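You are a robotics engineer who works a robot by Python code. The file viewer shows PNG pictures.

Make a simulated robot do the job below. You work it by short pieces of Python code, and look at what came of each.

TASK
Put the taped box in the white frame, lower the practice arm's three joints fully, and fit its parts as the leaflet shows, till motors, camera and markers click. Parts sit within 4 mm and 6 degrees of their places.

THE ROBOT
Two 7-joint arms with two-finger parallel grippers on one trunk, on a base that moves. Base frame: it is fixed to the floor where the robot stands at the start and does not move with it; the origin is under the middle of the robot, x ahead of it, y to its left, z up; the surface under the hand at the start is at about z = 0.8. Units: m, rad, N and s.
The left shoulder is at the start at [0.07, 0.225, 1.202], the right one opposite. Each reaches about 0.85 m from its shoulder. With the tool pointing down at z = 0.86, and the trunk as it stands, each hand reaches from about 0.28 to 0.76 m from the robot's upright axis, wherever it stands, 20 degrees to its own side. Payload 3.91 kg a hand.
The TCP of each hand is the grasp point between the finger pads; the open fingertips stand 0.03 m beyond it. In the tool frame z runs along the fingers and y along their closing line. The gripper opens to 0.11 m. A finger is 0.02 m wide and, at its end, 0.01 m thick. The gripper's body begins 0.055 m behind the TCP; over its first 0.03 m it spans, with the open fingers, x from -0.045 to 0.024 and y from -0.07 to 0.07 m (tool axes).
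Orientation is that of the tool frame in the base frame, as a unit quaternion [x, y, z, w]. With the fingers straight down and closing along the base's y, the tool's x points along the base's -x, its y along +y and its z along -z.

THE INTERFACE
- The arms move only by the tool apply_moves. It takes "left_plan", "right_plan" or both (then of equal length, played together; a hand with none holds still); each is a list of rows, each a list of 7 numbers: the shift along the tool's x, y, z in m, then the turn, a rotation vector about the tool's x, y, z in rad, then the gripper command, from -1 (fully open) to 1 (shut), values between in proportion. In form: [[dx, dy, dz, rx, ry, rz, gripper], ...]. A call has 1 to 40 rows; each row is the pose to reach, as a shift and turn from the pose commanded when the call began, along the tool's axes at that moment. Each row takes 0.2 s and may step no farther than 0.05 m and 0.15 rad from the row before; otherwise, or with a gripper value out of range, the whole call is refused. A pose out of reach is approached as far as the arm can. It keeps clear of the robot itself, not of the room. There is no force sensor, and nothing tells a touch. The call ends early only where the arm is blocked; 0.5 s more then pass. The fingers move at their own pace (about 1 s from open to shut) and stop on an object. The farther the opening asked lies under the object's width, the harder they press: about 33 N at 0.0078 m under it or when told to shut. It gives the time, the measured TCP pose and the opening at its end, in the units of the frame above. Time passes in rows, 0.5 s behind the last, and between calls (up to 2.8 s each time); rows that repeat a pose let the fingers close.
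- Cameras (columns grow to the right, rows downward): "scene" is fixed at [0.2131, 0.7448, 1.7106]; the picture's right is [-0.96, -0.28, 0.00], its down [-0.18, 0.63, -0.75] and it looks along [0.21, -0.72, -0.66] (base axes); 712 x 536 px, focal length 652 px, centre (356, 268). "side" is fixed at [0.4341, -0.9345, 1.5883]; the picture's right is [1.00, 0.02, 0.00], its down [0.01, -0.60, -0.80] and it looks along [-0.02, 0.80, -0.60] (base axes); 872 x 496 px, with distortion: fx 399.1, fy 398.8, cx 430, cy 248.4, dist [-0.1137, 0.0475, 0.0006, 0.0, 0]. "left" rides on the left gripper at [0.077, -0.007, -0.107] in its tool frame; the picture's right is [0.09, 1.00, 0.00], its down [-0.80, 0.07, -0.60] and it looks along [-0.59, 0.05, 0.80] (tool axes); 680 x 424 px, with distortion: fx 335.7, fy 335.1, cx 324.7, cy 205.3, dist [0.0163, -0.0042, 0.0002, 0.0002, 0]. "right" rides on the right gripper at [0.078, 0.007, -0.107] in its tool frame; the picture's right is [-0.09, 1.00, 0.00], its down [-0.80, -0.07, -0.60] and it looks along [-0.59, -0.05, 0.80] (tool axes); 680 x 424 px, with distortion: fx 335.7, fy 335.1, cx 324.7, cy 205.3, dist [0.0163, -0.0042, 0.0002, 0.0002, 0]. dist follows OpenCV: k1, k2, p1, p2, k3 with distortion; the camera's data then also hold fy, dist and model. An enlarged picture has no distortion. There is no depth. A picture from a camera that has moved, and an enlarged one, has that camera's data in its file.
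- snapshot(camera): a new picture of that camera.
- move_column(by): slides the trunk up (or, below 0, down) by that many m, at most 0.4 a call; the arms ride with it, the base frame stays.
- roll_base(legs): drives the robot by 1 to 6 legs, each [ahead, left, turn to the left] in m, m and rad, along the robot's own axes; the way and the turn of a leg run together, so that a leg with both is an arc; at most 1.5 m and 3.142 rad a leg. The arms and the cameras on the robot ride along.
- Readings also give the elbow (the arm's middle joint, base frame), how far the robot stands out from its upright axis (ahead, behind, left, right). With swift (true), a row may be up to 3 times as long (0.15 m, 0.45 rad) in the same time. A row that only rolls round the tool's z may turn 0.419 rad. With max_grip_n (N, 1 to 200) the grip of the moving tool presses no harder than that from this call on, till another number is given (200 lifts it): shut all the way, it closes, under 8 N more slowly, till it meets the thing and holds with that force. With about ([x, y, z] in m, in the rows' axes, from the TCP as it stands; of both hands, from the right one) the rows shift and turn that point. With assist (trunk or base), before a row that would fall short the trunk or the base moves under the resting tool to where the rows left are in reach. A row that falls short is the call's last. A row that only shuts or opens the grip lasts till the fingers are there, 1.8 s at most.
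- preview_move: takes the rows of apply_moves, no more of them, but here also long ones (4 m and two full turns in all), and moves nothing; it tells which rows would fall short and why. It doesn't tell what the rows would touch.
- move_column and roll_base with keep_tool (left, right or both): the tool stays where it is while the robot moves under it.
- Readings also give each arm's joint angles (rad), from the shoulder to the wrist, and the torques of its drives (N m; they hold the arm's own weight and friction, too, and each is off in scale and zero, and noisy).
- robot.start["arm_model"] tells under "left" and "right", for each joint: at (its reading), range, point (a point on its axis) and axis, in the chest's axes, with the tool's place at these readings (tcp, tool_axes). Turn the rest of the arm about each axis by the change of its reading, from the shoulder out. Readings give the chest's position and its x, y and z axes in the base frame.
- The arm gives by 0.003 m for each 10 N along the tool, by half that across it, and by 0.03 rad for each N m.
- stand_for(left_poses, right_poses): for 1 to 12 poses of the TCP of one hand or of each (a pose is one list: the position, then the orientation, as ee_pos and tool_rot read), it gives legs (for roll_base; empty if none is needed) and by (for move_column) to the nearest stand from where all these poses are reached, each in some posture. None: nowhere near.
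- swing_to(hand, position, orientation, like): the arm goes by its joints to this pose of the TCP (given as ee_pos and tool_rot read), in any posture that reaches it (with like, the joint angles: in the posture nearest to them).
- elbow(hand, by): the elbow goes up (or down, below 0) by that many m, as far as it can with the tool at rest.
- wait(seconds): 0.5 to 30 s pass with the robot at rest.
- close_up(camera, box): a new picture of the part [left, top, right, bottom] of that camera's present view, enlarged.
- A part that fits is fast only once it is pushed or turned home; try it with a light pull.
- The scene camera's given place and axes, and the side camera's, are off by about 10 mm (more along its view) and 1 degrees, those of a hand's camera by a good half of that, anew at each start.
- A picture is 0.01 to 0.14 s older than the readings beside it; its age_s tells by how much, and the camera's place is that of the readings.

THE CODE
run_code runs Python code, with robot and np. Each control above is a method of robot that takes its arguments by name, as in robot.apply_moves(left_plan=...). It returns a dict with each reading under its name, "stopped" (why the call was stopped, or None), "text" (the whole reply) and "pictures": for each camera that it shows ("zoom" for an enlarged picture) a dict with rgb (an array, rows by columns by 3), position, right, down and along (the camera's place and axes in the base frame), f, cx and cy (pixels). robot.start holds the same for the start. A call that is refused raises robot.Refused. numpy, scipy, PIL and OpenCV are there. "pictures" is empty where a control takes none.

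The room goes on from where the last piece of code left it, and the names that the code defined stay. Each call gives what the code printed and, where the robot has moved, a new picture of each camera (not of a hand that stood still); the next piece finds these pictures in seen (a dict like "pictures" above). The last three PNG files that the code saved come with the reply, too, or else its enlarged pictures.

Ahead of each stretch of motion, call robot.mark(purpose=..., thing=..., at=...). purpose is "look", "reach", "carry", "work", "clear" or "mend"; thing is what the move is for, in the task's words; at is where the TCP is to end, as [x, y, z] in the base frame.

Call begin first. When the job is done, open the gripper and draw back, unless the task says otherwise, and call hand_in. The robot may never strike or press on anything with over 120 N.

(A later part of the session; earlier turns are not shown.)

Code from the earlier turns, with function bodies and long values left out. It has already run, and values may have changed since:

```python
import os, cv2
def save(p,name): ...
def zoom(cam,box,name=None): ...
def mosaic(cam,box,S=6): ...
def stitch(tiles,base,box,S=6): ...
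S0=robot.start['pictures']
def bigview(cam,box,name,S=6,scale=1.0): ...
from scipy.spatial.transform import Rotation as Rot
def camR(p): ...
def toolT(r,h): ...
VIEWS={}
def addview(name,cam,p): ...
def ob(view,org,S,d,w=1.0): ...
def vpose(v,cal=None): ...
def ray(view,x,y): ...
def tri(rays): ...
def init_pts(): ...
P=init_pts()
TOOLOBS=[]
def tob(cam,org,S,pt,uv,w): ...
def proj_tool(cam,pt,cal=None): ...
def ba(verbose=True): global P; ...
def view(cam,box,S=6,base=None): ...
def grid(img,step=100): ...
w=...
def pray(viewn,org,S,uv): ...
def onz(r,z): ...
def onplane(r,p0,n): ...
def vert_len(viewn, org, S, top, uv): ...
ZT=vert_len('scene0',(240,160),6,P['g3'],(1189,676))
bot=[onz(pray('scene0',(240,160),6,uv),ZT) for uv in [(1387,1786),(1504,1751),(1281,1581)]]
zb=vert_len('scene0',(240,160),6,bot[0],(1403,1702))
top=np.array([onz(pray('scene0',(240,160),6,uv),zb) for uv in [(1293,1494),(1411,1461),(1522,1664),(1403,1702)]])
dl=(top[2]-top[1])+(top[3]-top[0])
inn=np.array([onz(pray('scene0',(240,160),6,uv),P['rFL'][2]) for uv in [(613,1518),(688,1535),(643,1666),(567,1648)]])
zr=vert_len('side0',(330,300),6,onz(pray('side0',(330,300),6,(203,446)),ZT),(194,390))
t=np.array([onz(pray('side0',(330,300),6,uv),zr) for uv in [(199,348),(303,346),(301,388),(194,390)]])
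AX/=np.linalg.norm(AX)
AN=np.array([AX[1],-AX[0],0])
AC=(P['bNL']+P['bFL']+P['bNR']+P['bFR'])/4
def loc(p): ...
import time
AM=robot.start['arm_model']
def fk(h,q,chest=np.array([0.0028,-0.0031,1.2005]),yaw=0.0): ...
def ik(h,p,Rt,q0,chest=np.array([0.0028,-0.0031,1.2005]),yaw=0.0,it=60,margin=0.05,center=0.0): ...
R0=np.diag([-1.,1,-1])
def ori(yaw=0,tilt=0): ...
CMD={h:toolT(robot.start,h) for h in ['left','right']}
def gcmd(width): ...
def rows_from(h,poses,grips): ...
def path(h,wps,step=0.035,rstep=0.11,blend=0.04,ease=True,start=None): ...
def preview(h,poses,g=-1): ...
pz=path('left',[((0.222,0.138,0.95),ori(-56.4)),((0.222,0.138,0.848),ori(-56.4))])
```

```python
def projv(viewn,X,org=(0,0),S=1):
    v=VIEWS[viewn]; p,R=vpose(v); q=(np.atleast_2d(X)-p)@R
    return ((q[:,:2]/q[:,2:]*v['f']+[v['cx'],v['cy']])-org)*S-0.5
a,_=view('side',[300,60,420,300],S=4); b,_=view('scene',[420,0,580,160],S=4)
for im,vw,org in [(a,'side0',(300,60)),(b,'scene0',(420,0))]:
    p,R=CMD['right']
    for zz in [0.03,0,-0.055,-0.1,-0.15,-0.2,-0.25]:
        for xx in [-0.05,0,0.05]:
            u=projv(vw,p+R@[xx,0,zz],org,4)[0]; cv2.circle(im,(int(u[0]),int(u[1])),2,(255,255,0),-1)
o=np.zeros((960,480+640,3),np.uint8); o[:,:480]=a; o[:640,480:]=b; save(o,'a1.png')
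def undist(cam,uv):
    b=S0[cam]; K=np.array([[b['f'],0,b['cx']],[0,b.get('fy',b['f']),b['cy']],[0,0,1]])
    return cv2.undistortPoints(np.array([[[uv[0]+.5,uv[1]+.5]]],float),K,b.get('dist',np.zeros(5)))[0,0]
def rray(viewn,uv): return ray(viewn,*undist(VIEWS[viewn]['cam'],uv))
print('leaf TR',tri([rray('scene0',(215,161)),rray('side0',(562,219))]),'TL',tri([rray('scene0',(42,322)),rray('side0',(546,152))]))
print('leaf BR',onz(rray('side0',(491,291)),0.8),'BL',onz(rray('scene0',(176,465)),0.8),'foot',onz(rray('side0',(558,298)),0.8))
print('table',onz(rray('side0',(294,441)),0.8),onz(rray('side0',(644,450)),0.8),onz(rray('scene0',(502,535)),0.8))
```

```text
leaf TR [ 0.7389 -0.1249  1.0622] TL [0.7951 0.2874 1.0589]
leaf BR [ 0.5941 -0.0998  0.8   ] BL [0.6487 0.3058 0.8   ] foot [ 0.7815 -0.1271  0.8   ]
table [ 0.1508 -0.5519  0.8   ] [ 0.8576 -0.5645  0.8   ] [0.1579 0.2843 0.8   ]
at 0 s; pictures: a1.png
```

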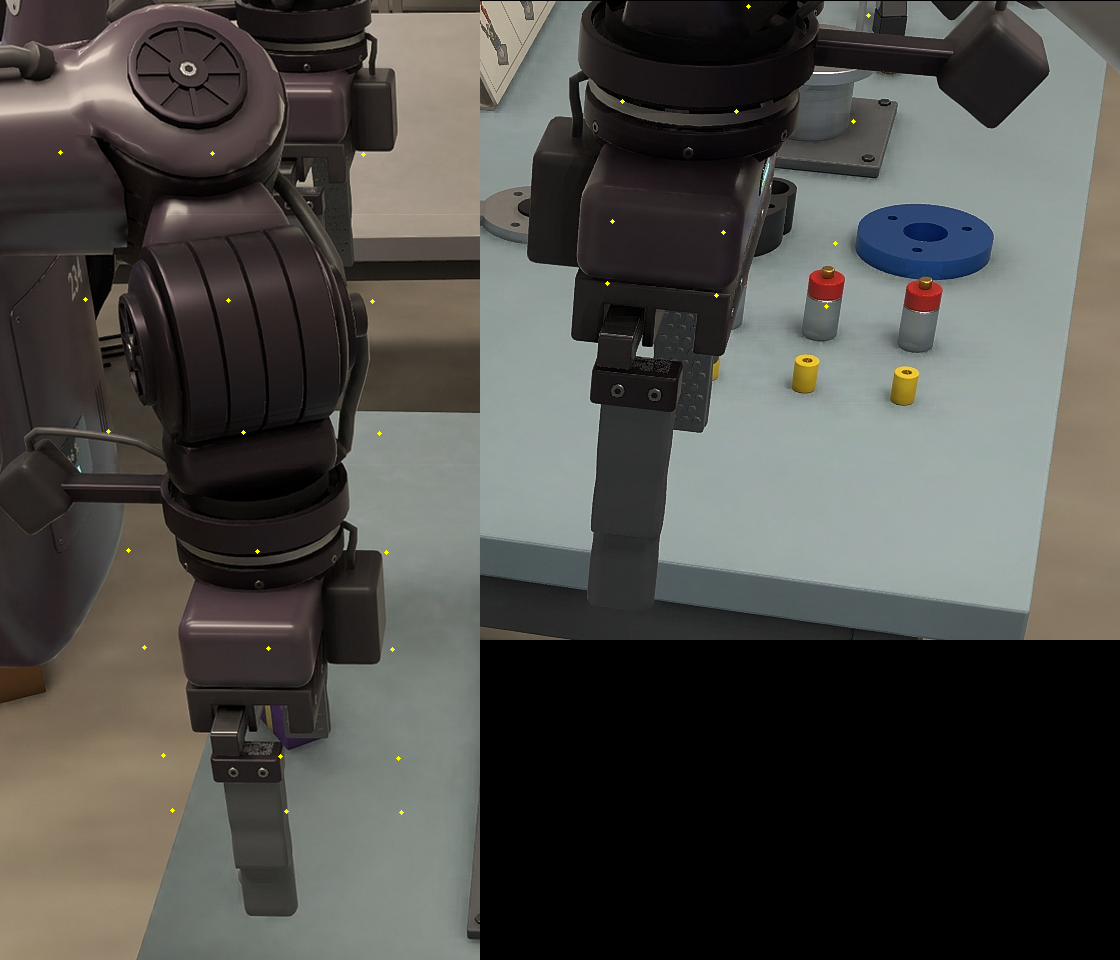

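```python
def dbox(X,c,hs,R=np.eye(3)):
    q=np.abs((X-c)@R)-hs; return np.linalg.norm(np.maximum(q,0),axis=1)+np.minimum(q.max(1),0)
def armx(y): return AC[0]+(y-AC[1])*AX[0]/AX[1]
LBR,LBL,LTR=np.array([0.594,-0.10,0.8]),np.array([0.649,0.306,0.8]),np.array([0.739,-0.125,1.062])
def env_boxes(lowered=True):
    B=[('table',np.array([0.505,0.1,0.775]),np.array([0.355,0.67,0.025]),np.eye(3)),('wall',np.array([0.97,0,1.2]),np.array([0.1,2,1.2]),np.eye(3))]
    u=(LBL-LBR); lu=np.linalg.norm(u); u/=lu; v=LTR-LBR; v-=u*(v@u); lv=np.linalg.norm(v); v/=lv
    B.append(('leaflet',LBR+u*lu/2+v*lv/2,np.array([lu/2,lv/2,0.003]),np.stack([u,v,np.cross(u,v)],1)))
    B.append(('column',np.array([armx(0.36),0.36,0.93]),np.array([0.05,0.05,0.125]),np.eye(3)))
    if lowered:
        B+=[('upper',np.array([armx(0.3),0.295,1.029]),np.array([0.02,0.155,0.018]),np.eye(3)),('elbow',np.array([armx(0.13),0.14,1.01]),np.array([0.03,0.045,0.042]),np.eye(3)),
            ('fore',np.array([armx(0.04),0.035,0.962]),np.array([0.028,0.085,0.02]),np.eye(3)),('bar',np.array([armx(0.03),0.02,0.98]),np.array([0.05,0.01,0.003]),np.eye(3)),
            ('hand',np.array([armx(-0.03),-0.045,0.875]),np.array([0.057,0.055,0.06]),np.eye(3))]
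    return B
def robot_spheres(h,q,chest,yaw=0,fingers=False):
    p,R,pts,axs=fk(h,q,chest,yaw); S=[]
    for a,b,r,n in [(pts[1],pts[3],0.058,6),(pts[3],pts[4],0.047,8),(pts[4],pts[5],0.048,3)]:
        for s in np.linspace(0,1,n): S.append([*(a+(b-a)*s),r])
    for x,y,z,r in [(0,0,-0.135,0.04),(0,0,-0.11,0.04),(0.087,0,-0.115,0.022),(0.055,0,-0.12,0.01),(0,0.04,-0.075,0.028),(0,-0.04,-0.075,0.028),(-0.03,0.015,-0.075,0.02),(-0.03,-0.015,-0.075,0.02)]:
        S.append([*(p+R@[x,y,z]),r])
    return np.array(S)
def clearance(h,q,chest,yaw=0,B=None):
    S=robot_spheres(h,q,chest,yaw); best=(9,None)
    for n,c,hs,R in (B or ENV):
        d=(dbox(S[:,:3],c,hs,R)-S[:,3]).min()
        if d<best[0]: best=(d,n)
    return best
def selfclear(h,q,chest):
    S=robot_spheres(h,q,chest)[5:]
    return min((dbox(S[:,:3],chest+[0.02,0,-0.02],np.array([0.10,0.15,0.16]))-S[:,3]).min(),(dbox(S[:,:3],chest+[0,0,-0.5],np.array([0.06,0.06,0.5]))-S[:,3]).min())
ENV=env_boxes()
def jm(h,q): rg=np.array(AM[h]['range']); return np.minimum(q-rg[:,0],rg[:,1]-q).min()
rng=np.random.default_rng(0)
def sols(h,p,R,chest,n=8,B=None):
    rg=np.array(AM[h]['range']); out=[]
    for k in range(n):
        q0=rg[:,0]+(rg[:,1]-rg[:,0])*(0.2+0.6*rng.random(7))
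        q,e=ik(h,np.array(p),R,q0,chest,it=40,center=0.15)
        if e<1e-3: out.append((jm(h,q),q,clearance(h,q,chest,B=B),selfclear(h,q,chest)))
    return sorted(out,key=lambda o:-min(o[0],5*o[2][0],5*o[3]+0.1))
T={'w1':((0.702,-0.388,0.832),[(-20,0),(-30,20)]),'w2':((0.781,-0.211,0.832),[(-10,0),(-10,20)]),'blue':((0.7515,-0.327,0.845),[(0,0),(0,20)]),'yel':((0.681,-0.475,0.845),[(0,0),(0,20),(-90,0)]),
 'red':((0.291,-0.345,0.84),[(-90,35)]),'mA':((0.26,-0.5035,0.84),[(-60,0)]),'peg':((0.461,0.42,1.12),[(45,0),(45,20)]),'bs':((0.459,0.30,1.10),[(90,0),(90,20),(0,0)]),'rs':((0.40,0.182,0.85),[(0,35)]),'pL':((0.397,0.271,0.87),[(0,35),(20,35)])}
t0=time.time()
for chest in [np.array([0.03,0.08,1.2]),np.array([0.03,0.08,1.1])]:
    print(chest)
    for n,(p,os_) in T.items():
        for y,t in os_:
            s=sols('right',p,ori(y,t),chest,n=5)
            print(' ',n,y,t, 'NONE' if not s else (round(s[0][0],2),np.round(s[0][1],2),round(s[0][2][0],3),s[0][2][1],round(s[0][3],3)))
print(time.time()-t0)
```

```text
[0.03 0.08 1.2 ]
  w1 -20 0 NONE
  w1 -30 20 (np.float64(0.74), array([ 0.79,  0.42,  0.07,  0.77, -0.54, -1.22,  0.75]), np.float64(0.074), 'table', np.float64(0.193))
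  w2 -10 0 NONE
  w2 -10 20 (np.float64(0.44), array([ 1.01,  0.11, -0.03,  0.47, -0.11, -1.14,  0.22]), np.float64(0.035), 'leaflet', np.float64(0.178))
  blue 0 0 NONE
  blue 0 20 (np.float64(0.23), array([ 1.15,  0.4 , -0.2 ,  0.26, -0.74, -0.92,  0.48]), np.float64(0.088), 'table', np.float64(0.222))
  yel 0 0 NONE
  yel 0 20 (np.float64(0.57), array([ 0.94,  0.36,  0.59,  0.6 ,  0.23, -1.27, -0.89]), np.float64(0.087), 'table', np.float64(0.203))
  yel -90 0 NONE
  red -90 35 (np.float64(0.13), array([-0.47,  1.26, -0.5 ,  2.28,  1.33, -1.86,  1.24]), np.float64(0.062), 'table', np.float64(0.136))
  mA -60 0 (np.float64(0.45), array([ 0.67,  1.95, -1.35,  1.79, -0.89,  0.16,  2.55]), np.float64(0.087), 'table', np.float64(0.3))
  peg 45 0 NONE
  peg 45 20 NONE
  bs 90 0 NONE
  bs 90 20 (np.float64(0.21), array([ 1.99, -0.19, -1.58,  1.21, -1.25,  0.45,  1.55]), np.float64(0.093), 'column', np.float64(0.155))
  bs 0 0 NONE
  rs 0 35 NONE
  pL 0 35 (np.float64(0.18), array([ 0.53, -0.22, -1.2 ,  1.54, -0.82, -1.78,  2.02]), np.float64(0.019), 'column', np.float64(0.061))
  pL 20 35 (np.float64(0.37), array([ 0.55, -0.03, -1.4 ,  1.73,  0.16, -1.56,  0.94]), np.float64(0.027), 'column', np.float64(0.079))
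[0.03 0.08 1.1 ]
  w1 -20 0 (np.float64(0.31), array([ 1.24,  0.36,  0.12,  0.34,  0.04, -1.61, -0.08]), np.float64(0.079), 'table', np.float64(0.226))
  w1 -30 20 (np.float64(0.57), array([ 0.91,  0.44,  0.15,  0.85, -0.89, -1.43,  1.01]), np.float64(0.074), 'table', np.float64(0.21))
  w2 -10 0 NONE
  w2 -10 20 (np.float64(0.58), array([ 1.07,  0.18, -0.05,  0.66, -0.55, -1.36,  0.62]), np.float64(0.035), 'leaflet', np.float64(0.193))
  blue 0 0 NONE
  blue 0 20 (np.float64(0.5), array([ 1.14,  0.4 ,  0.05,  0.54, -0.9 , -1.27,  0.56]), np.float64(0.087), 'table', np.float64(0.223))
  yel 0 0 NONE
  yel 0 20 (np.float64(0.53), array([ 1.05,  0.58,  0.36,  0.57, -0.89, -1.36,  0.23]), np.float64(0.087), 'table', np.float64(0.24))
  yel -90 0 NONE
  red -90 35 NONE
  mA -60 0 (np.float64(0.11), array([ 1.79,  0.28,  1.67,  1.84,  1.35,  0.16, -2.66]), np.float64(0.087), 'table', np.float64(0.226))
  peg 45 0 NONE
  peg 45 20 NONE
  bs 90 0 NONE
  bs 90 20 (np.float64(0.15), array([ 2.26, -0.25, -1.65,  1.03, -1.28,  0.77,  1.51]), np.float64(0.093), 'column', np.float64(0.115))
  bs 0 0 NONE
  rs 0 35 (np.float64(0.07), array([ 0.63,  0.08, -1.3 ,  2.01,  0.1 , -1.94,  1.21]), np.float64(0.003), 'table', np.float64(0.085))
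  pL 0 35 (np.float64(0.05), array([ 0.66, -0.23, -1.28,  1.73, -0.04, -1.96,  1.33]), np.float64(0.019), 'table', np.float64(0.078))
  pL 20 35 (np.float64(0.15), array([ 0.42, -0.25, -1.01,  1.81, -0.68, -1.82,  1.35]), np.float64(-0.015), 'table', np.float64(0.049))
8.134513854980469
at 0 s; pictures: none, as the robot has not moved
```

```python
# vectorised FK/IK in the chest frame
def rodr(a,th):
    K=np.array([[0,-a[2],a[1]],[a[2],0,-a[0]],[-a[1],a[0],0]]); return np.eye(3)+np.sin(th)[:,None,None]*K+(1-np.cos(th))[:,None,None]*(K@K)
def fkv(h,Q):
    m=AM[h]; N=len(Q); R=np.tile(np.eye(3),(N,1,1)); t=np.zeros((N,3)); pts=[];axs=[]
    for i in range(7):
        a=np.array(m['axis'][i]); a=a/np.linalg.norm(a); p=np.array(m['point'][i])
        pts.append(R@p+t); axs.append(R@a); Ri=rodr(a,Q[:,i]-m['at'][i])
        t=np.einsum('nij,nj->ni',R,p-Ri@p)+t; R=R@Ri
    return R@np.array(m['tcp'])+t,R@np.array(m['tool_axes']).T,np.stack(pts,1),np.stack(axs,1)
def ikv(h,Pt,Rt,Q,it=30,center=0.2):
    rg=np.array(AM[h]['range']); mid=rg.mean(1); hw=(rg[:,1]-rg[:,0])/2
    for k in range(it):
        p,R,pts,axs=fkv(h,Q)
        e=np.concatenate([Pt-p,0.3*Rot.from_matrix(Rt@R.transpose(0,2,1)).as_rotvec()],1)
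        J=np.concatenate([np.cross(axs,p[:,None]-pts),0.3*axs],2).transpose(0,2,1)
        Jp=J.transpose(0,2,1)@np.linalg.inv(J@J.transpose(0,2,1)+2e-4*np.eye(6))
        dq=np.einsum('nij,nj->ni',Jp,e)
        if k<it-5:
            mg=hw-np.abs(Q-mid); g=-np.sign(Q-mid)*np.exp(-mg/0.25)*center*2
            dq+=g-np.einsum('nij,nj->ni',Jp,np.einsum('nij,nj->ni',J,g))
        dq*=np.minimum(1,0.4/np.abs(dq).max(1))[:,None]; Q=np.clip(Q+dq,rg[:,0],rg[:,1])
    return Q,np.linalg.norm(e,axis=1),(hw-np.abs(Q-mid)).min(1),pts
def evalposes(h,poses,stand,B=None):
    bx,by,yaw,z=stand; Rz=Rot.from_euler('z',yaw,degrees=True).as_matrix(); c=np.array([bx,by,z])
    Pt=np.array([Rz.T@(np.array(p)-c) for p,R in poses]); Rt=np.array([Rz.T@R for p,R in poses])
    seeds=np.array([[0.6,0.9,-0.8,1.5,0,-1.0,0.5],[0.3,1.8,-0.5,1.8,-0.5,0,1.5],[1.0,0.4,0,0.8,0,-1.3,-0.5]])
    if h=='left': seeds=seeds*SGN
    n=len(poses); Q,e,m,pts=ikv(h,np.tile(Pt,(3,1)),np.tile(Rt,(3,1,1)),np.repeat(seeds,n,0))
    W=pts@Rz.T+c
    S=np.concatenate([W[:,3:4]+(W[:,4:5]-W[:,3:4])*np.linspace(0,1,6)[None,:,None],W[:,5:6]],1)
    cl=np.min([dbox(S.reshape(-1,3),cc,hs,R).reshape(len(Q),-1).min(1) for _,cc,hs,R in (B or ENV)],0)-0.05
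    Sc=np.concatenate([pts[:,3:4]+(pts[:,4:5]-pts[:,3:4])*np.linspace(0,1,6)[None,:,None],pts[:,5:7]],1)
    sc=dbox(Sc.reshape(-1,3),np.array([0.02,0,-0.02]),np.array([0.10,0.15,0.17])).reshape(len(Q),-1).min(1)-0.05
    score=np.where(e<1e-3,np.minimum(np.minimum(m,10*cl+0.1),10*sc),-1).reshape(3,n); k=score.argmax(0)
    return score.max(0),Q.reshape(3,n,7)[k,np.arange(n)]
def tp(c,yaw,tilt,d=0.022):
    R=ori(yaw,tilt); return (np.array(c)-R[:,2]*d,R)
TASK={}
free=lambda c,tilt,ys: [tp(c,y,tilt) for y in ys]
TASK['w1']=free((0.702,-0.388,0.808),0,[-60,-20]); TASK['w2']=free((0.781,-0.211,0.808),0,[-40,0])
TASK['peg']=free((0.461,0.42,1.10),0,[20,60,90])
TASK['blue0']=free((0.7515,-0.327,0.825),0,[0,-90]); TASK['bs0']=free((0.459,0.30,1.09),0,[90,0])
TASK['blue20']=free((0.7515,-0.327,0.825),20,[0]); TASK['bs20']=free((0.459,0.30,1.09),20,[90])
TASK['yel20']=free((0.681,-0.475,0.825),20,[0]); TASK['ys20']=free((0.455,0.07,1.02),20,[0]); TASK['yel0']=free((0.681,-0.475,0.825),0,[0])
TASK['red']=free((0.291,-0.369,0.825),25,[-90]); TASK['rs']=free((0.417,0.182,0.835),25,[0])
TASK['pL']=free((0.414,0.271,0.846),25,[10,30]); TASK['pR']=free((0.410,0.092,0.846),25,[-20,0,20])
TASK['cam']=free((0.452,-0.08,0.96),0,[0]); TASK['mE']=free((0.226,-0.069,0.816),0,[-90,-45,0,45]); TASK['mA']=free((0.26,-0.5035,0.816),0,[-90,-45])
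allp=[p for v in TASK.values() for p in v]; keys=[k for k,v in TASK.items() for p in v]
t0=time.time(); RES={}
for yaw in [0,20,35,50]:
  for by in [0,0.1,0.2]:
    for bx in [-0.03,0.04]:
      for z in [1.15,1.27]:
        sc,_=evalposes('right',allp,(bx,by,yaw,z)); RES[(bx,by,yaw,z)]=[max(s for s,k in zip(sc,keys) if k==kk) for kk in TASK]
print(time.time()-t0); print(' '*24,' '.join('%6s'%k for k in TASK))
for k,v in RES.items():
    if sum(x>0.1 for x in v)>=11: print('%-24s'%str(k),' '.join('%6.2f'%x if x>-1 else '     -' for x in v))
```

```text
3.297534942626953
                             w1     w2    peg  blue0    bs0 blue20   bs20  yel20   ys20   yel0    red     rs     pL     pR    cam     mE     mA
(0.04, 0, 20, 1.27)        0.53   0.42      -   0.55      -   0.62      -   0.64      -   0.51   0.12   0.33   0.41   0.43      -   0.11   0.47
(-0.03, 0, 50, 1.27)       0.49   0.27   0.10   0.31      -   0.81   0.17   0.72      -      -      -   0.36   0.52   0.29   0.12   0.01   0.23
(0.04, 0, 50, 1.27)        0.50   0.48   0.25   0.53      -   0.68   0.14   0.58      -   0.56      -   0.19   0.17   0.20      -   0.00   0.20
at 0 s; pictures: none, as the robot has not moved
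```

```python
SEEDS=np.array([[0.6,0.9,-0.8,1.5,0,-1.0,0.5],[0.3,1.8,-0.5,1.8,-0.5,0,1.5],[1.0,0.4,0,0.8,0,-1.3,-0.5],[1.2,0.6,-1.4,1.5,-0.8,-0.5,1.5],[0.8,1.2,-1.0,1.8,-1.0,-0.3,1.5]])
def reachmap(zr,yaw,tilt,xs,ys):
    Pt=np.array([[x,y,zr] for x in xs for y in ys]); n=len(Pt); k=len(SEEDS)
    Q,e,m,pts=ikv('right',np.tile(Pt,(k,1)),np.tile(ori(yaw,tilt),(n*k,1,1)),np.repeat(SEEDS,n,0),it=50)
    sc=np.where(e<1.5e-3,m,-1).reshape(k,n); return sc.max(0).reshape(len(xs),len(ys)),Q.reshape(k,n,7)[sc.argmax(0),np.arange(n)].reshape(len(xs),len(ys),7)
xs=[0.22,0.3,0.4,0.5,0.6,0.68]; ys=np.arange(0.3,-0.71,-0.1)
for tilt in [0,25]:
  for zr in [-0.2,-0.3,-0.4,-0.5]:
    M,Q=reachmap(zr,0,tilt,xs,ys); print('tilt',tilt,'zr',zr,' y:',np.round(ys,1))
    for x,row in zip(xs,M): print('  %.2f'%x,' '.join('%3d'%(v*100) if v>=0 else '  -' for v in row))
```

```text
tilt 0 zr -0.2  y: [ 0.3  0.2  0.1 -0.  -0.1 -0.2 -0.3 -0.4 -0.5 -0.6 -0.7]
  0.22   -   -   -   -   -   -   -   -  21  25  34
  0.30   -   -   -   -   -   -   2  19  33  34  39
  0.40   -   -   -   -   -  18  31  35  36  35  32
  0.50   -   -  12  11  21  22  14  21  22  17  20
  0.60   -   -   -  23  23  22  17  11   2  25   -
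  0.68   -   -   -   8  15  13   7  17   -   -   -
tilt 0 zr -0.3  y: [ 0.3  0.2  0.1 -0.  -0.1 -0.2 -0.3 -0.4 -0.5 -0.6 -0.7]
  0.22   -   -   -   -   -   -   -   6  33  43  55
  0.30   -   -   -   -   -   5  10  26  50  54  59
  0.40   -   -   -   -   1  23  16  46  50  49  22
  0.50   -   -  15  16  25  27  23  19  16  16  39
  0.60   -   -   -  24  27  27  25  22  23  10   -
  0.68   -   -   -   7  27  29  31  38   -   -   -
tilt 0 zr -0.4  y: [ 0.3  0.2  0.1 -0.  -0.1 -0.2 -0.3 -0.4 -0.5 -0.6 -0.7]
  0.22   -  16  12  16  13   8  11  25  49  68  76
  0.30   -   8  13  13  16  25  28  41  60  62  34
  0.40   -   -  18  13  15  31  31  29  29  31  51
  0.50   -   -  14  24  30  33  34  33  33  45   -
  0.60   -   -   -  18  30  33  33  37  51   -   -
  0.68   -   -   -   -  22  40  41   -   -   -   -
tilt 0 zr -0.5  y: [ 0.3  0.2  0.1 -0.  -0.1 -0.2 -0.3 -0.4 -0.5 -0.6 -0.7]
  0.22   -  17  40  44  42  39  40  52  73  91  81
  0.30   -   9  35  41  45  47  52  62  67  66  65
  0.40   -   -  20  36  40  41  45  49  52  53  23
  0.50   -   -  10  27  35  41  45  50  62  40   -
  0.60   -   -   -  12  36  53  59  57   -   -   -
  0.68   -   -   -   -   -   -   -   -   -   -   -
tilt 25 zr -0.2  y: [ 0.3  0.2  0.1 -0.  -0.1 -0.2 -0.3 -0.4 -0.5 -0.6 -0.7]
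  0.22   -   -   -   -   -   -   -   -   1  13  30
  0.30   -   -   -   -   -   -   -   -  27  34  46
  0.40   -   -   -   -   -   5   8  25  49  58  61
  0.50   -   -   6   2   3  25  22  18  61  61  49
  0.60   -   -  16  22  28  32  33  32  32  34  27
  0.68   -   -   6  26  32  36  37  37  48  40   -
tilt 25 zr -0.3  y: [ 0.3  0.2  0.1 -0.  -0.1 -0.2 -0.3 -0.4 -0.5 -0.6 -0.7]
  0.22   -   -   -   0   -   -   -   -  16  26  43
  0.30   -   7   4  10   -   -   -  11  33  46  60
  0.40   -  14  16  18  20  17  20  32  56  72  78
  0.50   -   5  29  28  30  33  38  44  49  48  48
  0.60   -   -  19  32  40  39  43  45  47  53   -
  0.68   -   -   8  35  39  47  54  64  68   -   -
tilt 25 zr -0.4  y: [ 0.3  0.2  0.1 -0.  -0.1 -0.2 -0.3 -0.4 -0.5 -0.6 -0.7]
  0.22   -  22  20  27   8   -   3  22  41  56  69
  0.30   -  24  30  37  19  10  15  32  50  67  80
  0.40   -  19  41  46  40  37  39  52  71  91  87
  0.50   -   8  36  55  58  56  62  71  76  74  62
  0.60   -   -  25  49  54  61  58  63  66  67   -
  0.68   -   -   -  36  58  61  71  69  56   -   -
tilt 25 zr -0.5  y: [ 0.3  0.2  0.1 -0.  -0.1 -0.2 -0.3 -0.4 -0.5 -0.6 -0.7]
  0.22   -  23  46  53  43  32  34  46  68  88 101
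  0.30   -  23  56  65  50  39  42  54  76  96  96
  0.40   -  16  50  77  69  61  64  76  96 112  65
  0.50   -   -  38  68  88  90  90  95  97  80   -
  0.60   -   -  13  49  75  81  80  83  66   -   -
  0.68   -   -   -   -  47  64  61  44   -   -   -
at 0 s; pictures: none, as the robot has not moved
```

```python
qq=np.array([0.6,0.9,-0.8,1.5,0.3,-1.0,0.5])
for s in [np.ones(7),np.array([1,1,-1,1,-1,1,-1]),np.array([1,1,1,1,1,1,-1])]:
    a=fk('right',qq,np.zeros(3)); b=fk('left',qq*s,np.zeros(3)); print(s,a[0],b[0],a[1][:,0],b[1][:,0])
def simulate(h,poses,q0,stand,B=None,every=1,quiet=False):
    bx,by,yaw,z=stand; Rz=Rot.from_euler('z',yaw,degrees=True).as_matrix(); c=np.array([bx,by,z]); Q=np.array([q0],float); worst=9; out=[]
    for i,(p,R) in enumerate(poses):
        Q,e,m,pts=ikv(h,(Rz.T@(p-c))[None],(Rz.T@R)[None],Q,it=9,center=0.12)
        cl=clearance(h,Q[0],c,np.radians(yaw),B); out.append((m[0],e[0],cl))
        if not quiet and (i%every==0 or i==len(poses)-1): print(i,p,np.round(Q[0],2),'m %.2f e %.3f'%(m[0],e[0]),'cl %.3f %s'%cl,'elb',np.round(Rz@pts[0,3]+c,2))
    if quiet: print('min margin %.2f max err %.4f min clear %.3f %s'%(min(o[0] for o in out),max(o[1] for o in out),*min(o[2] for o in out)),np.round(Q[0],2))
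    return Q[0]
SH=np.array([0.3605,1.0287]); 
def raised_boxes():
    B=env_boxes(False)
    def link(n,a,b,hx,hz):
        a=np.array([armx(a[0]),*a]); b=np.array([armx(b[0]),*b]); d=b-a; L=np.linalg.norm(d); d/=L; x=np.array([1.,0,0]); B.append((n,(a+b)/2,np.array([hx,L/2,hz]),np.stack([x,d,np.cross(x,d)],1)))
    link('upper',(0.43,0.975),(0.19,1.165),0.03,0.025); link('elb',(0.2,1.15),(0.11,1.18),0.03,0.02); link('fore',(0.115,1.175),(0.04,1.3),0.05,0.025); link('hand',(0.06,1.3),(-0.09,1.3),0.057,0.055)
    return B
RB=raised_boxes()
q0=np.array(robot.start['left_joint angles'])
st=(0,0,0,1.40)
pz=path('left',[((0.25,0.1,1.0),ori(20)),((0.222,0.138,0.93),ori(33.6)),((0.222,0.138,0.848),ori(33.6))])
q=simulate('left',[(CMD['left'][0]+[0,0,0.2-k*0.02],CMD['left'][1]) for k in range(11)]+pz,q0,st,RB,every=2)
```

```text
[1. 1. 1. 1. 1. 1. 1.] [ 0.6736 -0.4413 -0.2476] [ 0.6736  0.4448 -0.2491] [-0.57   -0.3134 -0.7595] [-0.5701  0.3109 -0.7605]
[ 1  1 -1  1 -1  1 -1] [ 0.6736 -0.4413 -0.2476] [0.4126 0.811  0.13  ] [-0.57   -0.3134 -0.7595] [-0.6089  0.3652 -0.7042]
[ 1  1  1  1  1  1 -1] [ 0.6736 -0.4413 -0.2476] [ 0.6736  0.4448 -0.2491] [-0.57   -0.3134 -0.7595] [-0.5711  0.8192  0.0525]
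0 [ 0.3052 -0.0433  1.4665] [ 2.97  0.09 -1.99  1.74 -0.9   1.34 -2.88] m 0.00 e 0.007 cl 0.171 hand elb [0.13 0.24 1.69]
2 [ 0.3052 -0.0433  1.4265] [ 2.89  0.13 -1.94  1.84 -0.88  1.21 -2.79] m 0.07 e 0.000 cl 0.139 hand elb [0.15 0.25 1.69]
4 [ 0.3052 -0.0433  1.3865] [ 2.79  0.14 -1.89  1.92 -0.9   1.08 -2.75] m 0.18 e 0.000 cl 0.103 hand elb [0.18 0.25 1.68]
6 [ 0.3052 -0.0433  1.3465] [ 2.69  0.14 -1.87  1.98 -0.9   0.95 -2.7 ] m 0.28 e 0.000 cl 0.070 hand elb [0.2  0.25 1.67]
8 [ 0.3052 -0.0433  1.3065] [ 2.6   0.12 -1.88  2.03 -0.89  0.83 -2.67] m 0.34 e 0.000 cl 0.046 hand elb [0.23 0.24 1.65]
10 [ 0.3052 -0.0433  1.2665] [ 2.52  0.09 -1.91  2.06 -0.87  0.71 -2.64] m 0.36 e 0.000 cl 0.041 hand elb [0.25 0.24 1.64]
12 [ 0.2955 -0.0181  1.2196] [ 2.42  0.12 -1.94  2.18 -0.87  0.55 -2.56] m 0.34 e 0.000 cl 0.050 hand elb [0.27 0.25 1.62]
14 [0.2833 0.0136 1.1606] [ 2.27  0.15 -2.03  2.28 -0.88  0.33 -2.49] m 0.23 e 0.000 cl 0.062 hand elb [0.3  0.25 1.59]
16 [0.2712 0.0449 1.1024] [ 2.1   0.18 -2.13  2.33 -0.9   0.1  -2.47] m 0.18 e 0.000 cl 0.077 hand elb [0.33 0.26 1.54]
18 [0.259  0.0767 1.0434] [ 1.89  0.25 -2.25  2.32 -0.92 -0.14 -2.5 ] m 0.19 e 0.000 cl 0.075 hand elb [0.35 0.28 1.48]
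20 [0.2438 0.1076 0.986 ] [ 1.64  0.38 -2.31  2.27 -0.95 -0.37 -2.57] m 0.24 e 0.000 cl 0.082 fore elb [0.35 0.32 1.41]
22 [0.2252 0.1336 0.9274] [ 1.38  0.54 -2.3   2.17 -0.92 -0.57 -2.63] m 0.26 e 0.000 cl 0.088 fore elb [0.32 0.37 1.34]
24 [0.222 0.138 0.862] [ 1.2   0.54 -2.31  1.97 -0.76 -0.63 -2.84] m 0.16 e 0.000 cl 0.101 upper elb [0.31 0.37 1.29]
25 [0.222 0.138 0.848] [ 1.18  0.52 -2.33  1.93 -0.72 -0.62 -2.86] m 0.14 e 0.000 cl 0.095 table elb [0.31 0.36 1.28]
at 0 s; pictures: none, as the robot has not moved
```

```python
for z in [1.38,1.43]:
    st=(0,0,0,z); print('trunk',z)
    q=simulate('left',[(CMD['left'][0]+[0,0,(z-1.2)*(1-k/10)],CMD['left'][1]) for k in range(11)]+pz,q0,st,RB,quiet=True)
    p2=path('left',[((0.222,0.138,0.91),ori(33.6)),((0.453,-0.028,0.91),ori(-1)),((0.453,-0.028,0.86),ori(-1))],start=pz[-1])
    q=simulate('left',p2,q,st,RB,quiet=True)
    p3=path('left',[((0.453,-0.028,0.91),ori(-1)),((0.33,0.1,1.0),ori(0)),((0.34,0.27,1.19),ori(0)),((0.457,0.22,1.235),ori(0)),((0.457,0.203,1.21),ori(0))],start=p2[-1])
    q=simulate('left',p3,q,st,RB,every=2)
    p4=path('left',[((0.457,0.161,1.08),ori(0)),((0.457,0.161,1.12),ori(0)),((0.453,-0.04,1.12),ori(0)),((0.453,-0.028,1.01),ori(0)),((0.423,-0.09,1.01),ori(0)),((0.423,-0.09,0.96),ori(0))],start=p3[-1])
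    q=simulate('left',p4,q,st,ENV,every=3)
```

```text
trunk 1.38
min margin 0.00 max err 0.0069 min clear 0.041 hand [ 1.2   0.55 -2.3   1.99 -0.79 -0.63 -2.83]
min margin 0.00 max err 0.0484 min clear -0.045 hand [ 1.52 -0.3  -2.57  1.15 -0.55  0.31 -3.  ]
0 [ 0.453 -0.028  0.88 ] [ 1.58 -0.29 -2.57  1.22 -0.55  0.31 -3.  ] m 0.00 e 0.034 cl -0.044 hand elb [0.35 0.13 1.37]
2 [ 0.4301 -0.0042  0.9267] [ 1.75 -0.18 -2.54  1.5  -0.57  0.24 -3.  ] m 0.00 e 0.004 cl -0.048 hand elb [0.36 0.16 1.42]
4 [0.3887 0.0389 0.957 ] [ 1.86 -0.01 -2.49  1.79 -0.62  0.11 -3.  ] m 0.00 e 0.001 cl -0.028 hand elb [0.36 0.21 1.45]
6 [0.3485 0.0814 0.9871] [ 1.94  0.16 -2.47  2.04 -0.68  0.01 -3.  ] m 0.00 e 0.001 cl 0.004 hand elb [0.35 0.26 1.47]
8 [0.3315 0.1253 1.0283] [ 2.09  0.32 -2.5   2.22 -0.71  0.01 -3.  ] m 0.00 e 0.015 cl 0.025 fore elb [0.33 0.31 1.51]
10 [0.3341 0.17   1.0782] [ 2.32  0.49 -2.57  2.34 -0.73  0.12 -3.  ] m 0.00 e 0.047 cl 0.032 fore elb [0.28 0.36 1.55]
12 [0.3367 0.2147 1.1282] [ 2.52  0.73 -2.57  2.39 -0.9   0.25 -3.  ] m 0.00 e 0.093 cl 0.035 fore elb [0.22 0.42 1.56]
14 [0.3425 0.2555 1.1766] [ 2.69  0.94 -2.57  2.37 -1.14  0.37 -3.  ] m 0.00 e 0.152 cl 0.073 upper elb [0.16 0.46 1.54]
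16 [0.3837 0.2513 1.2068] [ 2.74  0.77 -2.57  2.23 -1.04  0.52 -3.  ] m 0.00 e 0.155 cl 0.083 fore elb [0.17 0.43 1.57]
18 [0.4392 0.2257 1.2253] [ 2.75  0.46 -2.57  2.05 -0.74  0.71 -3.  ] m 0.00 e 0.121 cl 0.038 hand elb [0.19 0.35 1.62]
20 [0.457 0.203 1.21 ] [ 2.68  0.34 -2.57  2.   -0.61  0.71 -3.  ] m 0.00 e 0.106 cl 0.005 hand elb [0.21 0.32 1.63]
0 [0.457  0.1968 1.1909] [ 2.63  0.34 -2.57  2.   -0.59  0.66 -3.  ] m 0.00 e 0.101 cl 0.215 elbow elb [0.22 0.32 1.62]
3 [0.457  0.1669 1.1022] [ 2.36  0.26 -2.57  1.95 -0.53  0.46 -3.  ] m 0.00 e 0.087 cl 0.120 elbow elb [0.28 0.3  1.58]
6 [0.4561 0.115  1.12  ] [ 2.38  0.14 -2.57  1.92 -0.51  0.51 -3.  ] m 0.00 e 0.038 cl 0.123 elbow elb [0.29 0.26 1.58]
9 [0.4541 0.014  1.12  ] [ 2.28 -0.03 -2.44  1.76 -0.6   0.56 -2.96] m 0.04 e 0.000 cl 0.121 elbow elb [0.3  0.2  1.56]
12 [ 0.453  -0.0349  1.073 ] [ 2.12 -0.17 -2.41  1.61 -0.63  0.51 -2.92] m 0.08 e 0.000 cl 0.104 elbow elb [0.33 0.16 1.52]
15 [ 0.4369 -0.0613  1.0095] [ 1.92 -0.24 -2.4   1.49 -0.68  0.4  -2.93] m 0.07 e 0.000 cl 0.075 fore elb [0.34 0.14 1.47]
18 [ 0.423 -0.09   0.96 ] [ 1.75 -0.33 -2.39  1.35 -0.73  0.34 -2.96] m 0.04 e 0.000 cl 0.025 fore elb [0.35 0.12 1.41]
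trunk 1.43
min margin 0.00 max err 0.0069 min clear 0.041 hand [ 1.14  0.46 -2.38  1.82 -0.63 -0.59 -2.9 ]
min margin 0.00 max err 0.0879 min clear -0.043 hand [ 1.35 -0.33 -2.57  0.95 -0.54  0.34 -3.  ]
0 [ 0.453 -0.028  0.88 ] [ 1.42 -0.32 -2.57  1.04 -0.54  0.32 -3.  ] m 0.00 e 0.071 cl -0.041 hand elb [0.34 0.12 1.37]
2 [ 0.4301 -0.0042  0.9267] [ 1.61 -0.22 -2.57  1.36 -0.54  0.22 -3.  ] m 0.00 e 0.027 cl -0.047 hand elb [0.36 0.15 1.42]
4 [0.3887 0.0389 0.957 ] [ 1.73 -0.08 -2.57  1.67 -0.56  0.08 -3.  ] m 0.00 e 0.006 cl -0.031 hand elb [0.36 0.19 1.46]
6 [0.3485 0.0814 0.9871] [ 1.82  0.08 -2.55  1.93 -0.59 -0.04 -3.  ] m 0.00 e 0.007 cl 0.000 hand elb [0.36 0.24 1.49]
8 [0.3315 0.1253 1.0283] [ 1.97  0.23 -2.57  2.13 -0.6  -0.07 -3.  ] m 0.00 e 0.019 cl 0.025 fore elb [0.35 0.29 1.53]
10 [0.3341 0.17   1.0782] [ 2.16  0.43 -2.57  2.26 -0.66  0.01 -3.  ] m 0.00 e 0.055 cl 0.019 fore elb [0.31 0.34 1.57]
12 [0.3367 0.2147 1.1282] [ 2.35  0.69 -2.57  2.34 -0.82  0.11 -3.  ] m 0.00 e 0.100 cl 0.028 fore elb [0.25 0.41 1.58]
14 [0.3425 0.2555 1.1766] [ 2.52  0.94 -2.57  2.35 -1.06  0.22 -3.  ] m 0.00 e 0.153 cl 0.075 upper elb [0.19 0.46 1.57]
16 [0.3837 0.2513 1.2068] [ 2.59  0.79 -2.57  2.23 -0.98  0.38 -3.  ] m 0.00 e 0.152 cl 0.082 fore elb [0.2  0.44 1.6 ]
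18 [0.4392 0.2257 1.2253] [ 2.61  0.49 -2.57  2.06 -0.72  0.58 -3.  ] m 0.00 e 0.124 cl 0.041 hand elb [0.22 0.36 1.65]
20 [0.457 0.203 1.21 ] [ 2.55  0.36 -2.57  2.   -0.6   0.59 -3.  ] m 0.00 e 0.110 cl 0.007 hand elb [0.24 0.32 1.66]
0 [0.457  0.1968 1.1909] [ 2.49  0.35 -2.57  1.99 -0.58  0.54 -3.  ] m 0.00 e 0.107 cl 0.217 elbow elb [0.25 0.32 1.65]
3 [0.457  0.1669 1.1022] [ 2.22  0.24 -2.57  1.9  -0.51  0.37 -3.  ] m 0.00 e 0.099 cl 0.123 elbow elb [0.31 0.29 1.59]
6 [0.4561 0.115  1.12  ] [ 2.24  0.13 -2.57  1.87 -0.51  0.41 -3.  ] m 0.00 e 0.047 cl 0.125 elbow elb [0.31 0.26 1.6 ]
9 [0.4541 0.014  1.12  ] [ 2.14 -0.06 -2.46  1.71 -0.6   0.46 -2.98] m 0.02 e 0.000 cl 0.121 elbow elb [0.33 0.2  1.58]
12 [ 0.453  -0.0349  1.073 ] [ 1.98 -0.19 -2.44  1.54 -0.63  0.43 -2.96] m 0.04 e 0.000 cl 0.104 elbow elb [0.34 0.16 1.53]
15 [ 0.4369 -0.0613  1.0095] [ 1.77 -0.27 -2.44  1.39 -0.68  0.34 -2.98] m 0.03 e 0.000 cl 0.075 fore elb [0.35 0.13 1.47]
18 [ 0.423 -0.09   0.96 ] [ 1.6  -0.37 -2.46  1.22 -0.71  0.3  -3.  ] m 0.00 e 0.001 cl 0.025 fore elb [0.34 0.11 1.42]
at 0 s; pictures: none, as the robot has not moved
```

```python
def family(h,p,R,stand,B=None,n=300,show=7):
    bx,by,yaw,z=stand; Rz=Rot.from_euler('z',yaw,degrees=True).as_matrix(); c=np.array([bx,by,z]); rg=np.array(AM[h]['range'])
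    Q0=rg[:,0]+(rg[:,1]-rg[:,0])*rng.random((n,7))
    Q,e,m,pts=ikv(h,np.tile(Rz.T@(np.array(p)-c),(n,1)),np.tile(Rz.T@R,(n,1,1)),Q0,it=40,center=0.0)
    ok=(e<5e-4)&(m>0.03); Q=Q[ok]; m=m[ok]; el=pts[ok,3]@Rz.T+c
    seen_={}
    for q,mm,ee in zip(Q,m,el):
        k=(int(np.floor(q[2]/0.5)),int(np.sign(q[6])))
        if k not in seen_ or mm>seen_[k][1]: seen_[k]=(q,mm,ee)
    for k in sorted(seen_):
        q,mm,ee=seen_[k]; print('   ',np.round(q,2),'m %.2f'%mm,'elb',np.round(ee,2),'cl %.3f %s'%clearance(h,q,c,np.radians(yaw),B))
for z in [1.32,1.42]:
    st=(0,0,0,z)
    for nm,p,R in [('box',(0.222,0.138,0.848),ori(33.6)),('box t20',(0.215,0.133,0.848),ori(33.6,20)),('frame',(0.453,-0.028,0.86),ori(-1)),('frame t20',(0.446,-0.028,0.86),ori(-1,20)),('push',(0.457,0.203,1.205),ori(0))]:
        print(z,nm); family('left',p,R,st,RB)
```

```text
1.32 box
    [ 1.56  0.35 -2.53  2.2  -0.72 -0.51 -2.51] m 0.04 elb [0.35 0.32 1.3 ] cl 0.079 upper
    [ 1.32  0.61 -2.24  2.18 -0.96 -0.61 -2.68] m 0.32 elb [0.31 0.38 1.24] cl 0.095 table
    [ 0.96  0.77 -1.83  2.15 -1.2  -0.74 -2.83] m 0.17 elb [0.25 0.42 1.18] cl 0.095 table
    [ 0.66  0.81 -1.49  2.13 -1.35 -0.83 -2.92] m 0.08 elb [0.2  0.43 1.14] cl 0.095 table
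    [-0.43  0.44 -0.78  2.17  1.07 -1.55  0.39] m 0.35 elb [-0.03  0.34  1.06] cl 0.095 table
    [-0.59  0.1  -0.12  2.16 -1.1  -1.56  1.84] m 0.35 elb [-0.08  0.25  1.06] cl 0.095 table
1.32 box t20
    [ 1.42 -0.09 -2.51  2.15 -1.21 -0.71 -1.8 ] m 0.06 elb [0.36 0.19 1.26] cl 0.035 fore
    [ 1.3   0.07 -2.39  2.13 -1.36 -0.8  -1.89] m 0.10 elb [0.35 0.23 1.23] cl 0.034 upper
    [ 0.58  0.72 -2.07  2.16  1.1  -1.59  1.4 ] m 0.35 elb [0.19 0.41 1.12] cl 0.090 table
    [ 0.54  0.76 -2.    2.18  0.94 -1.57  1.5 ] m 0.34 elb [0.18 0.42 1.12] cl 0.090 table
    [ 0.06  0.78 -1.16  2.19 -0.77 -1.56  2.6 ] m 0.32 elb [0.09 0.43 1.1 ] cl 0.090 table
    [-0.83 -0.14 -0.61  2.15  1.21 -0.71 -0.27] m 0.26 elb [-0.14  0.17  1.11] cl 0.090 table
    [-0.03  0.69 -1.    2.16 -1.14 -1.6   2.83] m 0.17 elb [0.07 0.4  1.08] cl 0.090 table
1.32 frame
    [ 1.38  0.   -2.    1.21 -1.1  -0.04  2.8 ] m 0.20 elb [0.36 0.21 1.25] cl -0.043 fore
    [ 1.3   0.03 -1.87  1.19 -1.18 -0.14  2.72] m 0.28 elb [0.36 0.22 1.23] cl -0.043 fore
    [ 1.06  0.07 -1.49  1.11 -1.37 -0.47  2.53] m 0.09 elb [0.33 0.23 1.18] cl -0.027 fore
    [ 0.28 -0.17 -0.71  1.31  0.72 -1.66 -0.01] m 0.23 elb [0.16 0.16 1.04] cl 0.107 table
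    [ 0.24 -0.15 -0.61  1.38  0.17 -1.66  0.43] m 0.25 elb [0.15 0.17 1.04] cl 0.099 fore
    [ 0.24 -0.16 -0.49  1.37 -0.33 -1.66  0.83] m 0.24 elb [0.15 0.17 1.04] cl 0.086 fore
1.32 frame t20
    [ 1.7  -0.25 -2.5   1.54 -0.69 -0.19 -2.92] m 0.06 elb [0.35 0.14 1.34] cl -0.011 hand
    [ 1.35  0.07 -2.03  1.48 -1.02 -0.52  2.95] m 0.05 elb [0.36 0.23 1.25] cl -0.021 fore
    [ 1.01  0.19 -1.59  1.45 -1.17 -0.84  2.63] m 0.29 elb [0.32 0.26 1.16] cl 0.003 fore
    [ 0.56  0.18 -1.03  1.47 -1.08 -1.26  2.06] m 0.39 elb [0.23 0.26 1.07] cl 0.049 fore
    [ 0.16 -0.05 -0.89  1.51  0.88 -1.34 -0.01] m 0.35 elb [0.13 0.2  1.03] cl 0.102 table
    [ 0.44  0.17 -0.93  1.51 -0.89 -1.34  1.78] m 0.57 elb [0.21 0.26 1.05] cl 0.065 fore
1.32 push
    [ 2.56  0.57 -2.4   1.9  -1.15  0.69  2.7 ] m 0.17 elb [0.22 0.38 1.53] cl 0.042 fore
    [-0.72  2.48  0.95  1.86 -1.35  0.6   2.63] m 0.09 elb [0.24 0.4  1.5 ] cl 0.042 fore
    [-0.78  2.45  1.03  1.85 -1.42  0.56  2.61] m 0.05 elb [0.25 0.41 1.48] cl 0.042 fore
1.42 box
    [ 1.25  0.36 -2.51  1.87 -0.58 -0.55 -2.77] m 0.05 elb [0.33 0.32 1.31] cl 0.091 elb
    [ 1.18  0.45 -2.41  1.86 -0.64 -0.59 -2.85] m 0.15 elb [0.32 0.34 1.3 ] cl 0.095 table
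    [ 0.49  0.77 -1.54  1.83 -0.88 -0.87  2.88] m 0.13 elb [0.18 0.42 1.22] cl 0.095 table
    [ 0.05  0.72 -1.01  1.83 -0.89 -1.04  2.53] m 0.48 elb [0.09 0.41 1.18] cl 0.095 table
    [-0.2   0.62 -0.73  1.84 -0.8  -1.14  2.22] m 0.67 elb [0.03 0.39 1.17] cl 0.095 table
    [-0.63 -0.16 -0.3   1.84  0.8  -1.14 -0.01] m 0.24 elb [-0.09  0.17  1.17] cl 0.095 table
    [-0.45  0.44 -0.49  1.88 -0.44 -1.24  1.64] m 0.64 elb [-0.04  0.35  1.16] cl 0.095 table
    [ 2.93  2.53  2.43  1.85 -0.79 -1.15  2.19] m 0.04 elb [0.03 0.39 1.17] cl 0.095 table
1.42 box t20
    [ 1.11  0.08 -2.51  1.8  -1.02 -0.89 -2.25] m 0.06 elb [0.33 0.24 1.27] cl 0.080 upper
    [ 0.89  0.39 -2.18  1.8  -1.02 -1.12 -2.66] m 0.35 elb [0.28 0.33 1.23] cl 0.090 table
    [ 0.04  0.67 -1.5   1.83  0.78 -1.26  1.35] m 0.68 elb [0.08 0.4  1.17] cl 0.090 table
    [ 0.04  0.67 -1.5   1.83  0.79 -1.26  1.35] m 0.68 elb [0.08 0.4  1.17] cl 0.090 table
    [-0.63  0.14 -0.67  1.81  0.97 -0.81  0.34] m 0.49 elb [-0.1   0.26  1.17] cl 0.090 table
    [-0.8  -0.25 -0.36  1.83  0.78 -0.59 -0.  ] m 0.15 elb [-0.13  0.15  1.21] cl 0.090 table
    [-0.76 -0.11 -0.46  1.82  0.86 -0.66  0.11] m 0.29 elb [-0.12  0.18  1.19] cl 0.090 table
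1.42 frame
    [ 1.14 -0.12 -2.08  0.85 -0.96 -0.04  2.62] m 0.28 elb [0.33 0.17 1.29] cl -0.034 fore
    [ 0.93 -0.05 -1.58  0.77 -1.1  -0.44  2.27] m 0.35 elb [0.31 0.19 1.24] cl -0.040 fore
    [ 0.75 -0.03 -1.17  0.78 -1.1  -0.8   1.98] m 0.37 elb [0.28 0.2  1.21] cl -0.027 fore
    [ 0.65 -0.04 -0.96  0.81 -1.04 -0.98  1.8 ] m 0.36 elb [0.26 0.2  1.19] cl -0.007 fore
    [ 0.25 -0.33 -0.47  0.96  0.65 -1.29 -0.11] m 0.07 elb [0.16 0.12 1.15] cl 0.092 fore
1.42 frame t20
    [ 1.08  0.03 -2.02  1.18 -0.8  -0.6   2.65] m 0.35 elb [0.33 0.22 1.27] cl -0.009 fore
    [ 0.75  0.17 -1.52  1.2  -0.71 -0.92  2.1 ] m 0.57 elb [0.27 0.26 1.2 ] cl 0.012 fore
    [ 0.57  0.19 -1.29  1.23 -0.55 -1.04  1.76] m 0.59 elb [0.23 0.26 1.17] cl 0.040 fore
    [ 0.04 -0.22 -0.64  1.21  0.65 -0.98 -0.  ] m 0.18 elb [0.1  0.15 1.13] cl 0.102 table
    [ 0.27  0.1  -0.98  1.28  0.02 -1.14  0.95] m 0.50 elb [0.16 0.24 1.13] cl 0.093 fore
    [-0.01 -0.36 -0.47  1.19  0.75 -0.86 -0.27] m 0.04 elb [0.08 0.11 1.14] cl 0.102 table
1.42 push
    [ 2.24  0.67 -2.28  1.92 -1.16  0.39  2.71] m 0.28 elb [0.27 0.4  1.56] cl 0.042 fore
    [-0.96  2.43  0.94  1.91 -1.23  0.36  2.69] m 0.13 elb [0.27 0.41 1.55] cl 0.042 fore
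    [-1.    2.41  1.    1.9  -1.28  0.34  2.67] m 0.15 elb [0.27 0.41 1.54] cl 0.042 fore
at 0 s; pictures: none, as the robot has not moved
```

```python
qr0=np.array(robot.start['right_joint angles']); ql0=np.array(robot.start['left_joint angles'])
WR=np.array([0.0515,1.283])
def arcpts(a0,a1,n):
    out=[]
    for a in np.linspace(a0,a1,n):
        r=np.interp(a,[-9.8,20,39.4],[0.3945,0.397,0.400]); y=SH[0]-r*np.cos(np.radians(a)); out.append(np.array([armx(y),y,SH[1]+r*np.sin(np.radians(a))]))
    return out
for z in [1.34,1.40]:
  st=(0,0,0,z); dz=np.array([0,0,z-1.2]); print('trunk',z)
  for tilt in [0,15]:
    a=tp((0.222,0.138,0.826),33.6,tilt); b=tp((0.453,-0.028,0.836),-1,tilt); up=np.array([0,0,0.06])
    p1=path('right',[((0.28,-0.1,1.0),ori(15,tilt)),(a[0]+up*1.5,a[1]),a],start=(CMD['right'][0]+dz,CMD['right'][1]))
    q=simulate('right',p1,qr0,st,RB,quiet=True)
    p2=path('right',[(a[0]+up,a[1]),(b[0]+up,b[1]),b],start=a)
    q=simulate('right',p2,q,st,RB,quiet=True)
  for yaw in [45,90]:
    A=[p+[0,0,0.05] for p in arcpts(39.4,-9.8,8)]
    p3=path('left',[(A[0]+[0,0.003,0.07],ori(yaw))]+[(p,ori(yaw)) for p in A]+[(A[-1]+[0,0,0.04],ori(yaw)),((0.423,-0.1,1.03),ori(yaw)),((0.423,-0.1,0.96),ori(yaw))],start=(CMD['left'][0]+dz,CMD['left'][1]))
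    q=simulate('left',p3,ql0,st,env_boxes(False),quiet=True)
```

```text
trunk 1.34
min margin 0.00 max err 0.4719 min clear -0.014 hand [-1.15  2.57  1.12  2.21 -1.2  -0.4   3.  ]
min margin 0.00 max err 0.4514 min clear -0.033 hand [-1.15  2.57  0.82  1.7  -0.77 -0.02  3.  ]
min margin 0.00 max err 0.4926 min clear 0.018 hand [-1.15  2.57  1.12  2.35 -1.47 -0.58  3.  ]
min margin 0.00 max err 0.4709 min clear -0.021 hand [-1.15  2.57  0.88  1.86 -0.87 -0.43  3.  ]
min margin 0.00 max err 0.0049 min clear 0.207 table [ 1.67 -0.21 -2.11  1.33 -1.04  0.22 -2.35]
min margin 0.00 max err 0.0037 min clear 0.198 leaflet [ 1.65 -0.21 -2.09  1.32 -1.07  0.2  -1.58]
trunk 1.4
min margin 0.00 max err 0.5340 min clear -0.028 hand [-1.15  2.57  1.06  2.19 -1.22 -0.5   3.  ]
min margin 0.00 max err 0.5122 min clear -0.024 hand [-1.15  2.57  0.76  1.67 -0.67 -0.09  3.  ]
min margin 0.00 max err 0.5476 min clear -0.001 hand [-1.15  2.57  1.05  2.32 -1.47 -0.66  3.  ]
min margin 0.00 max err 0.5296 min clear -0.014 hand [-1.15  2.57  0.82  1.83 -0.78 -0.51  3.  ]
min margin 0.00 max err 0.0004 min clear 0.207 table [ 1.48 -0.23 -2.12  1.18 -1.05  0.11 -2.46]
min margin 0.00 max err 0.0014 min clear 0.198 leaflet [ 1.45 -0.22 -2.08  1.17 -1.08  0.08 -1.71]
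at 0 s; pictures: none, as the robot has not moved
```

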